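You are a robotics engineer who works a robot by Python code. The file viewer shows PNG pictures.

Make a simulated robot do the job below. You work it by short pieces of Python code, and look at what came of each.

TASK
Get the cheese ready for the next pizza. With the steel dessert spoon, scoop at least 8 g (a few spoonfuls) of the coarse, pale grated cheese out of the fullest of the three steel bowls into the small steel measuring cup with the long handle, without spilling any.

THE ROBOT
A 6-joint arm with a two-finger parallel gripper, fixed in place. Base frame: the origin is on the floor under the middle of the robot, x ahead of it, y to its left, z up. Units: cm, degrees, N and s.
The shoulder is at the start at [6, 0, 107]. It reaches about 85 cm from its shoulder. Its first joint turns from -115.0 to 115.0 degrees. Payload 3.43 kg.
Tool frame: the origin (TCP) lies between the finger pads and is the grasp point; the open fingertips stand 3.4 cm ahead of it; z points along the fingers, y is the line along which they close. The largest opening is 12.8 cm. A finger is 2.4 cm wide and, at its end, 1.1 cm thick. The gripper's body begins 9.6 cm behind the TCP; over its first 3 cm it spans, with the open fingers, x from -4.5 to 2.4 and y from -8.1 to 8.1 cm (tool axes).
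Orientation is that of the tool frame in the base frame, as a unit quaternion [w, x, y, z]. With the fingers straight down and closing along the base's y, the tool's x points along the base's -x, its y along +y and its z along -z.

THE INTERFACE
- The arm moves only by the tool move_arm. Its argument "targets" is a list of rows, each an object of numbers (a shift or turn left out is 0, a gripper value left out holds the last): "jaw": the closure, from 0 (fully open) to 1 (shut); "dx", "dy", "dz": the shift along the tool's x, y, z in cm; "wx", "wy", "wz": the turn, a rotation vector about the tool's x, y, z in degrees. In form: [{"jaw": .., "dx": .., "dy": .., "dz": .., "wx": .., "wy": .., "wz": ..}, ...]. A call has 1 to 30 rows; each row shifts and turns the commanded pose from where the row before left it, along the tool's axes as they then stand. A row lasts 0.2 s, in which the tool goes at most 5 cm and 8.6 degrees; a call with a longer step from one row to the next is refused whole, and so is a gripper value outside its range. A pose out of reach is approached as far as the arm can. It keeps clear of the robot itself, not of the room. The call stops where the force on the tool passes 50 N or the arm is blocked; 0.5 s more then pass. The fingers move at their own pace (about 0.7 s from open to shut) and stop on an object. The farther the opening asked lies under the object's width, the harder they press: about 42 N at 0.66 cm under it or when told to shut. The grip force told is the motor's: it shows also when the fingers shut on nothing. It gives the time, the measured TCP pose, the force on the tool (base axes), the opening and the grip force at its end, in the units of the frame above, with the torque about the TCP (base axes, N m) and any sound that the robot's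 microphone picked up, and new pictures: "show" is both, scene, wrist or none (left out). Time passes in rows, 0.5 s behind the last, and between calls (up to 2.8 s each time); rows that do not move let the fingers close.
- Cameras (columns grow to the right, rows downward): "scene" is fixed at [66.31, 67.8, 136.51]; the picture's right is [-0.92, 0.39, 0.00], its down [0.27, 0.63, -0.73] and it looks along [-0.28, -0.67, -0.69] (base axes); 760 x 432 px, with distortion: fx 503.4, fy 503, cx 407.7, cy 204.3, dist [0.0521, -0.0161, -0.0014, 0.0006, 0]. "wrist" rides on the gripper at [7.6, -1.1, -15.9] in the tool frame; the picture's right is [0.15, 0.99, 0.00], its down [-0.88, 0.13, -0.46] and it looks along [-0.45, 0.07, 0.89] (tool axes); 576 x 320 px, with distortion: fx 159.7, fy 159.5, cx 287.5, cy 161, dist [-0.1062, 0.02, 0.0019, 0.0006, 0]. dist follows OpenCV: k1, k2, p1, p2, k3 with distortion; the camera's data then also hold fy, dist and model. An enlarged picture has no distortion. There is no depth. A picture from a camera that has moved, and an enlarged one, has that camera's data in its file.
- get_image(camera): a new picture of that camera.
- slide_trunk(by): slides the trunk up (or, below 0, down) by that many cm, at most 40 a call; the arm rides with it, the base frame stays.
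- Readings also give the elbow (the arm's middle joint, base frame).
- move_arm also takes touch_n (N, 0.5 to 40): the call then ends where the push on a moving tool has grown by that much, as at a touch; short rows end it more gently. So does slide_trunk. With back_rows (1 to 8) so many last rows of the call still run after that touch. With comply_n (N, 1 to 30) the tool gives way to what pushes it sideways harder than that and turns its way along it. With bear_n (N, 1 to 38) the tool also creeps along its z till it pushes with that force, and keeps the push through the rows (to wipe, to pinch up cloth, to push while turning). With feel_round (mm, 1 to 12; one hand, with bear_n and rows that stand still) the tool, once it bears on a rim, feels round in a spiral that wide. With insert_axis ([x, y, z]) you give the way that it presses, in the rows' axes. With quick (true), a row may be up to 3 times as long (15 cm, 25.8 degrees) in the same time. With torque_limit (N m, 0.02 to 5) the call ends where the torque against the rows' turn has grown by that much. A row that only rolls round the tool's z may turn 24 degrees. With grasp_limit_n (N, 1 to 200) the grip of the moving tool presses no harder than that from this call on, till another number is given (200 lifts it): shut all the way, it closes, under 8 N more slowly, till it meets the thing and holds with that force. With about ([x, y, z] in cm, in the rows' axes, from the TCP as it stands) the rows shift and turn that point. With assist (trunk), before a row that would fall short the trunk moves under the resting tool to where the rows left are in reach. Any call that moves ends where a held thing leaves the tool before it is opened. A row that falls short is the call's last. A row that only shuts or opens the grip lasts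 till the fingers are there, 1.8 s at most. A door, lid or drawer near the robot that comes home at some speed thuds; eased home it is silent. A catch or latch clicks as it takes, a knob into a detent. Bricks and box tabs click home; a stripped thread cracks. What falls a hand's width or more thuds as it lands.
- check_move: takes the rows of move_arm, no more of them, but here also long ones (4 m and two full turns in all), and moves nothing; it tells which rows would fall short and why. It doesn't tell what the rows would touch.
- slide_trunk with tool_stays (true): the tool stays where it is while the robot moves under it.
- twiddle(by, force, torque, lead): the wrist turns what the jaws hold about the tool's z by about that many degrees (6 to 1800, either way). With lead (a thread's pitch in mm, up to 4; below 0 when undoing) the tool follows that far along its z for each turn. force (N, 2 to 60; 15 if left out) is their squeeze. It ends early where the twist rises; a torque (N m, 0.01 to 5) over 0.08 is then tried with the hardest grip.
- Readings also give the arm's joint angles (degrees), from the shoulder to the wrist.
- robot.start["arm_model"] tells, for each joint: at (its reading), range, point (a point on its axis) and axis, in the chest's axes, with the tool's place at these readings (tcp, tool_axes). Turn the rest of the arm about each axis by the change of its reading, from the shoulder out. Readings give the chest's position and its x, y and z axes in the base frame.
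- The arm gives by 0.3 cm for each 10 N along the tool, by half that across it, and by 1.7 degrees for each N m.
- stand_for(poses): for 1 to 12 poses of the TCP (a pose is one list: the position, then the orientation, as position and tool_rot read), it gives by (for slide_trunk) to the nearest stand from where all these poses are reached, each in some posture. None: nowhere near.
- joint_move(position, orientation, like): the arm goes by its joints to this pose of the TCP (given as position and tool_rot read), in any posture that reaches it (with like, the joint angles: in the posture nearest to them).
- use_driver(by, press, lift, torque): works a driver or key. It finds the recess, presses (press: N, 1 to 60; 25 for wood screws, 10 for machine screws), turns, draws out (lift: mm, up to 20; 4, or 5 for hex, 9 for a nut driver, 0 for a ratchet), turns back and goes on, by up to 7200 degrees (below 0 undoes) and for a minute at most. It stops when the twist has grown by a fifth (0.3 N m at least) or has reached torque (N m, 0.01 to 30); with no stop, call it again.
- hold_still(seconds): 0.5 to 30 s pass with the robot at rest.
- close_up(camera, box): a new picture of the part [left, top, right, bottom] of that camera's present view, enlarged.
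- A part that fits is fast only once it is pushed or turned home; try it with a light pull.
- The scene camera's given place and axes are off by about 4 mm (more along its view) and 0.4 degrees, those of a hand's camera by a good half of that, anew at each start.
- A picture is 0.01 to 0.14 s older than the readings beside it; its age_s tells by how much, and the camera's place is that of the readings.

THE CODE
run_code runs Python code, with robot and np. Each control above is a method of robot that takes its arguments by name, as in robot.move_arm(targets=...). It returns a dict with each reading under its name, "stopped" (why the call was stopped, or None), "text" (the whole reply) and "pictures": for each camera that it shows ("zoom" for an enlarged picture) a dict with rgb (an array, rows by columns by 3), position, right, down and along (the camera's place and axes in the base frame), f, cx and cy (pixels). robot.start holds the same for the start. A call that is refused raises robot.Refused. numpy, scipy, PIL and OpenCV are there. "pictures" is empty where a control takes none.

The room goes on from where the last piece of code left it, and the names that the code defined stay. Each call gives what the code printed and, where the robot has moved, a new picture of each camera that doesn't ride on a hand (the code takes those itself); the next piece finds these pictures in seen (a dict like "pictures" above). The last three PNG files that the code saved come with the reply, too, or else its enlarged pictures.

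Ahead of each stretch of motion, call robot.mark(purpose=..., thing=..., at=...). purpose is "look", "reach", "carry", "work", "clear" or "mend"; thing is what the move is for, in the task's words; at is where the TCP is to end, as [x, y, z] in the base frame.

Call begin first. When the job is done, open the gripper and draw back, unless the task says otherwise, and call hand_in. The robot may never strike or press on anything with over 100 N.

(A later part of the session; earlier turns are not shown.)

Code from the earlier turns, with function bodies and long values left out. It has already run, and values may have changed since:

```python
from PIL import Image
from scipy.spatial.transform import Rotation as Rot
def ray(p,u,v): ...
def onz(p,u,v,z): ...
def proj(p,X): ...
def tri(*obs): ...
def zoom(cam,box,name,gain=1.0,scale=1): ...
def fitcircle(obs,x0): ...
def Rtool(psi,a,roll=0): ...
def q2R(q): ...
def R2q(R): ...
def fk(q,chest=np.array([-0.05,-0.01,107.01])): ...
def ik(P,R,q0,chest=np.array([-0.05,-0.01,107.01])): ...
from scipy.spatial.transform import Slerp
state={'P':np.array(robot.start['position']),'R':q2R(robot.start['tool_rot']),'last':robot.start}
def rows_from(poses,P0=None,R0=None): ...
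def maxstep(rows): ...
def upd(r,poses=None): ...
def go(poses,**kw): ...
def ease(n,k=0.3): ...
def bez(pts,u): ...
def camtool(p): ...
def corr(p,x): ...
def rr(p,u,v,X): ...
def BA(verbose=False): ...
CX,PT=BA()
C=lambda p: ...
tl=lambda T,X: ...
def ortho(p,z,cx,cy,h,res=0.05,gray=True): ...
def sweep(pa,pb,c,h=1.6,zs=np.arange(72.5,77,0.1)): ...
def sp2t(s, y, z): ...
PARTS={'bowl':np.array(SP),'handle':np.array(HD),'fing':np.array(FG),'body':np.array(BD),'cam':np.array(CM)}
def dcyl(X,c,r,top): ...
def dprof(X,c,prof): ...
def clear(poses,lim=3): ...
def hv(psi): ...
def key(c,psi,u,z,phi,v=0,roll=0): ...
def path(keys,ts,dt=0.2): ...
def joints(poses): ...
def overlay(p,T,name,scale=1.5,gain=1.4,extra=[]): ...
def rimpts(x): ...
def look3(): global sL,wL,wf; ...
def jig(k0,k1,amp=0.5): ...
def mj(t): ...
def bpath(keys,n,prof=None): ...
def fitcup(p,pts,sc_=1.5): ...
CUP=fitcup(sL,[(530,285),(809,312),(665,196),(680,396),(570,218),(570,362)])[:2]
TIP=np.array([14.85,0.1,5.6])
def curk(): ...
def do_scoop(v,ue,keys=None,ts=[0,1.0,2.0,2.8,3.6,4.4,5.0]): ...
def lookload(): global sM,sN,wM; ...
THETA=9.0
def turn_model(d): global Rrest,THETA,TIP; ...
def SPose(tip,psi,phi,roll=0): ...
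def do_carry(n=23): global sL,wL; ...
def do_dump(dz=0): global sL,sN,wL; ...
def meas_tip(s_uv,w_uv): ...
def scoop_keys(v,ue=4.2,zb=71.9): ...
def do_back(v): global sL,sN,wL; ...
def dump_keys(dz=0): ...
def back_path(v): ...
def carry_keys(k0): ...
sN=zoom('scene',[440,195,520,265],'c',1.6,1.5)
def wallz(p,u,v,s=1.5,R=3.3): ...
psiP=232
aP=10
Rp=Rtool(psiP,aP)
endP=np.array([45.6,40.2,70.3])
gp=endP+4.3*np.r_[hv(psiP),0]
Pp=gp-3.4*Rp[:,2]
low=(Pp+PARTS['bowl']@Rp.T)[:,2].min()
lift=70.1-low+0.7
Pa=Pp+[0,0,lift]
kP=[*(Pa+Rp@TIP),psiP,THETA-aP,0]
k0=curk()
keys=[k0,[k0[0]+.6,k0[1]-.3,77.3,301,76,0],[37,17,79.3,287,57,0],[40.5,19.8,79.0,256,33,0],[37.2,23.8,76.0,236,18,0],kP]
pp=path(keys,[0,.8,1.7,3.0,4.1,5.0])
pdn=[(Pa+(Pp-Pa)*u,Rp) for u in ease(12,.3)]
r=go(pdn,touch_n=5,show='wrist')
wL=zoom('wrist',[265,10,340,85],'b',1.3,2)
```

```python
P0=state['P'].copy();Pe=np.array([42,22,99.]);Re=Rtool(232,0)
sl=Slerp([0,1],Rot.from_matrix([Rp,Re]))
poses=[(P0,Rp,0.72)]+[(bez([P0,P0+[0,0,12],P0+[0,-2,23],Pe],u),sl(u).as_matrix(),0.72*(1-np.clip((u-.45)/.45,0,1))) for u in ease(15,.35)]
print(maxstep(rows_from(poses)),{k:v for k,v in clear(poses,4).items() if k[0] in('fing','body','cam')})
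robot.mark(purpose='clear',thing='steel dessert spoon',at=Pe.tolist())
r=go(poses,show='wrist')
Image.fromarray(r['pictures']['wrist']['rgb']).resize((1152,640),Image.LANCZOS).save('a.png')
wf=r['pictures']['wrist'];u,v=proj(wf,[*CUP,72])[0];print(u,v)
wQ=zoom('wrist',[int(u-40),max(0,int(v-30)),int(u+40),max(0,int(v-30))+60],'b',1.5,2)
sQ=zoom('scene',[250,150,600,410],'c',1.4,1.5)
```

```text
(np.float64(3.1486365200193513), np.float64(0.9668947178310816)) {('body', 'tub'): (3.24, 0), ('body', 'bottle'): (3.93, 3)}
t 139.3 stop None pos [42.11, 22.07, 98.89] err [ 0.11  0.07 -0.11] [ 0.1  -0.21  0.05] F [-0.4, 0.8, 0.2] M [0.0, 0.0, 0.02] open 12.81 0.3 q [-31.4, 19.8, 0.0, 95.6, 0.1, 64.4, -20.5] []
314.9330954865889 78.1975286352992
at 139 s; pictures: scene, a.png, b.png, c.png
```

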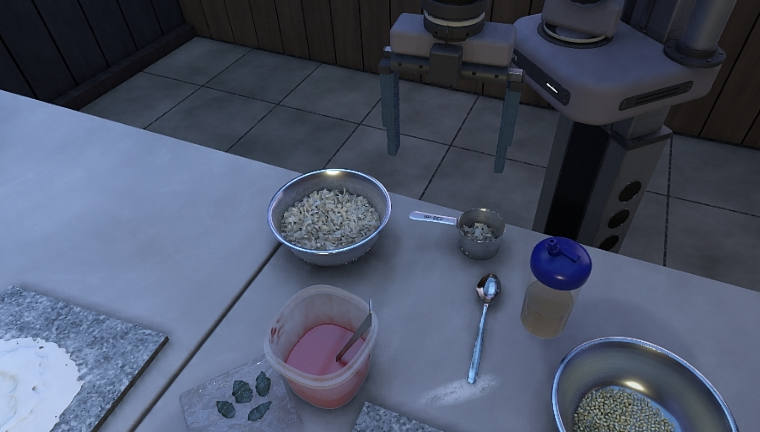

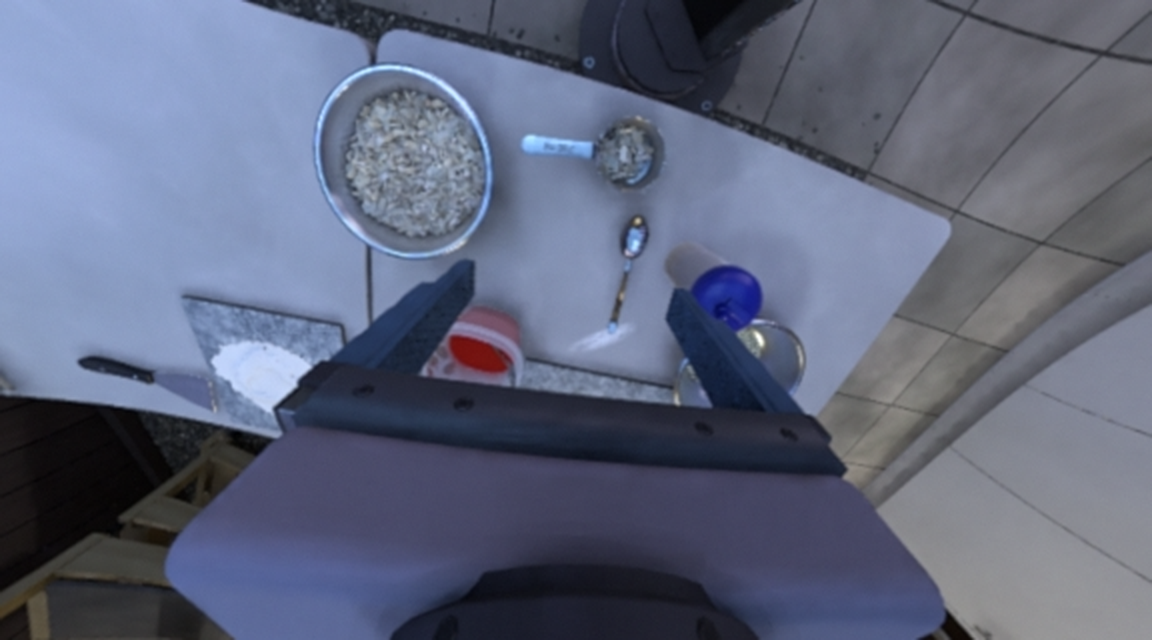

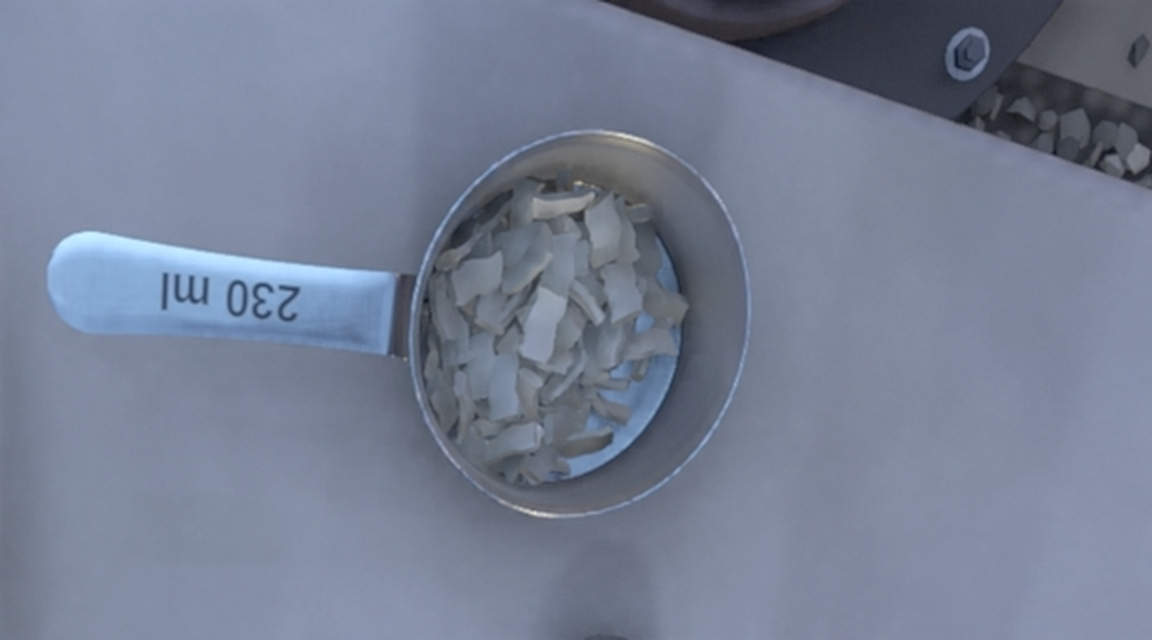

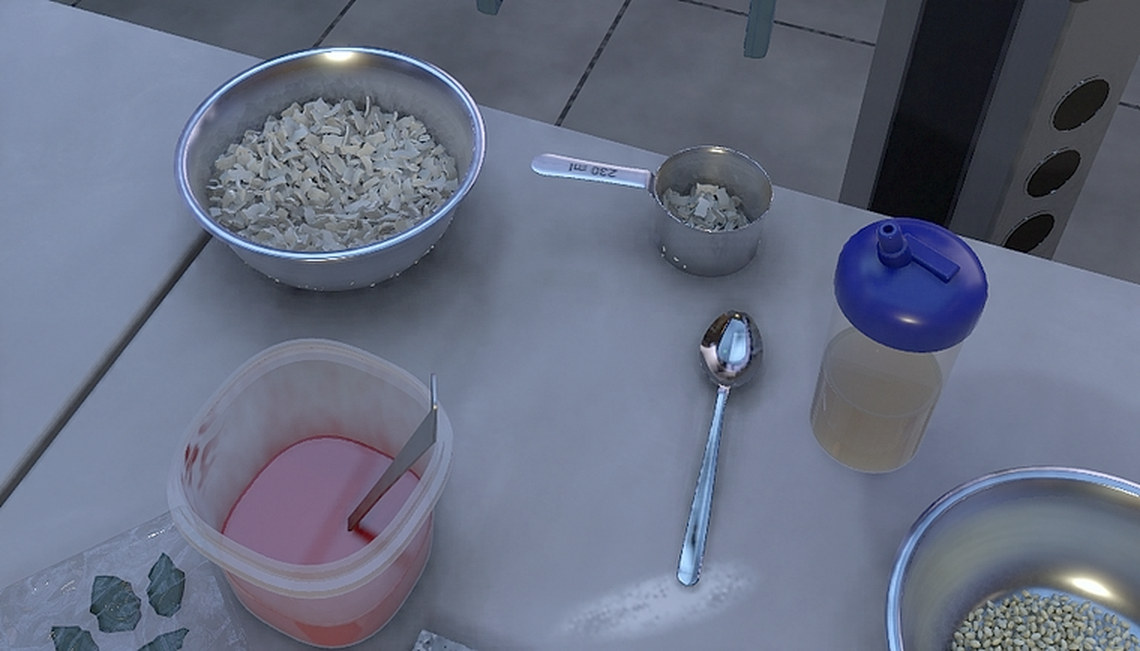

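```python
wR=zoom('wrist',[145,10,345,140],'a',1.4,2)
sR=zoom('scene',[455,205,508,247],'b',1.8,1.5)
for n,a,b in[('top',None,None)]: pass
print('top flake',tri((C(sN),543/1.5,350/1.5),(C(wQ),543/2,325/2)))
print('side flake',tri((C(sN),455/1.5,322/1.5),(C(wQ),477/2,277/2)))
print('rear flake',tri((C(sN),652/1.5,378/1.5),(C(wQ),622/2,290/2)))
print('spoon end',onz(C(sQ),688/1.5,585/1.5,70.23),'was',PT['end'],'tip',onz(C(sQ),737/1.5,311/1.5,71.2),'was',PT['tip'])
```

```text
top flake (array([32.44, 17.31, 72.61]), [0.02, 0.02])
side flake (array([33.33, 15.58, 72.06]), [0.03, 0.03])
rear flake (array([30.17, 17.68, 71.25]), [0.03, 0.03])
spoon end [45.54 40.26 70.23] was [47.87 40.8  70.19] tip [33.98 25.22 71.2 ] was [36.97 25.39 71.26]
at 139 s; pictures: a.png, b.png
```

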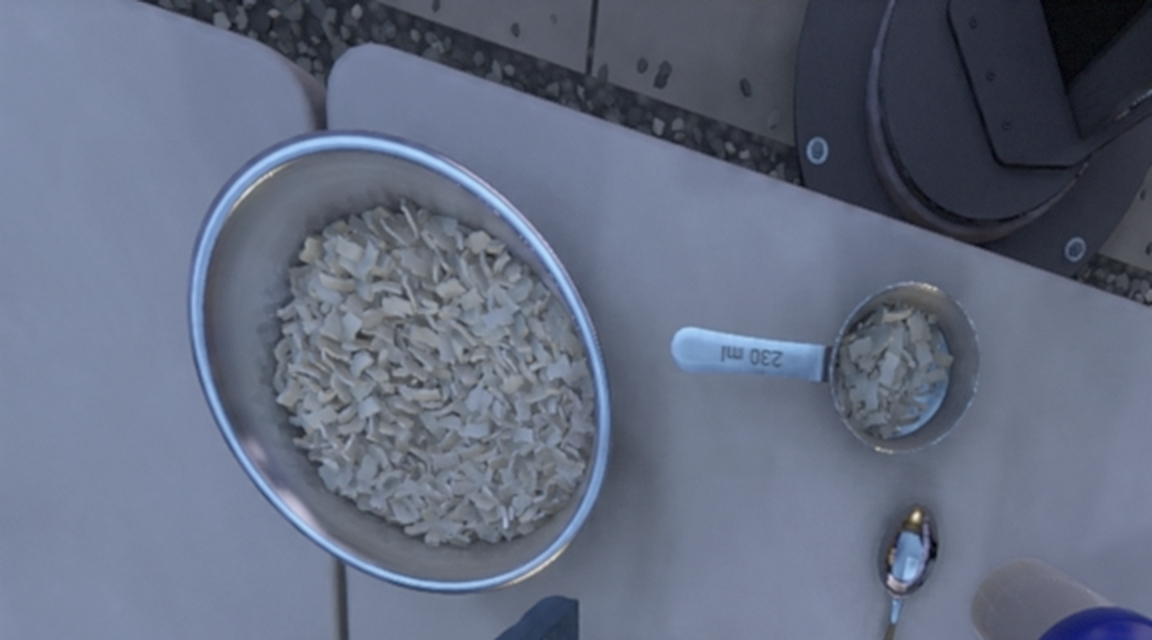

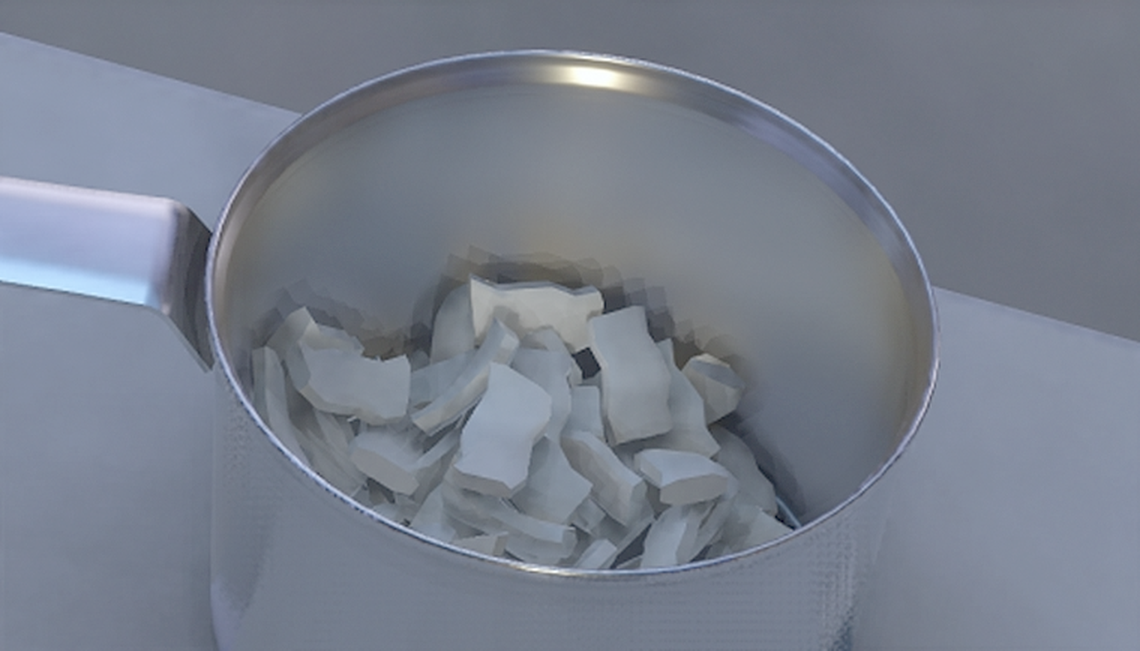

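Request:
hand_in()

```text
Handed in.
```

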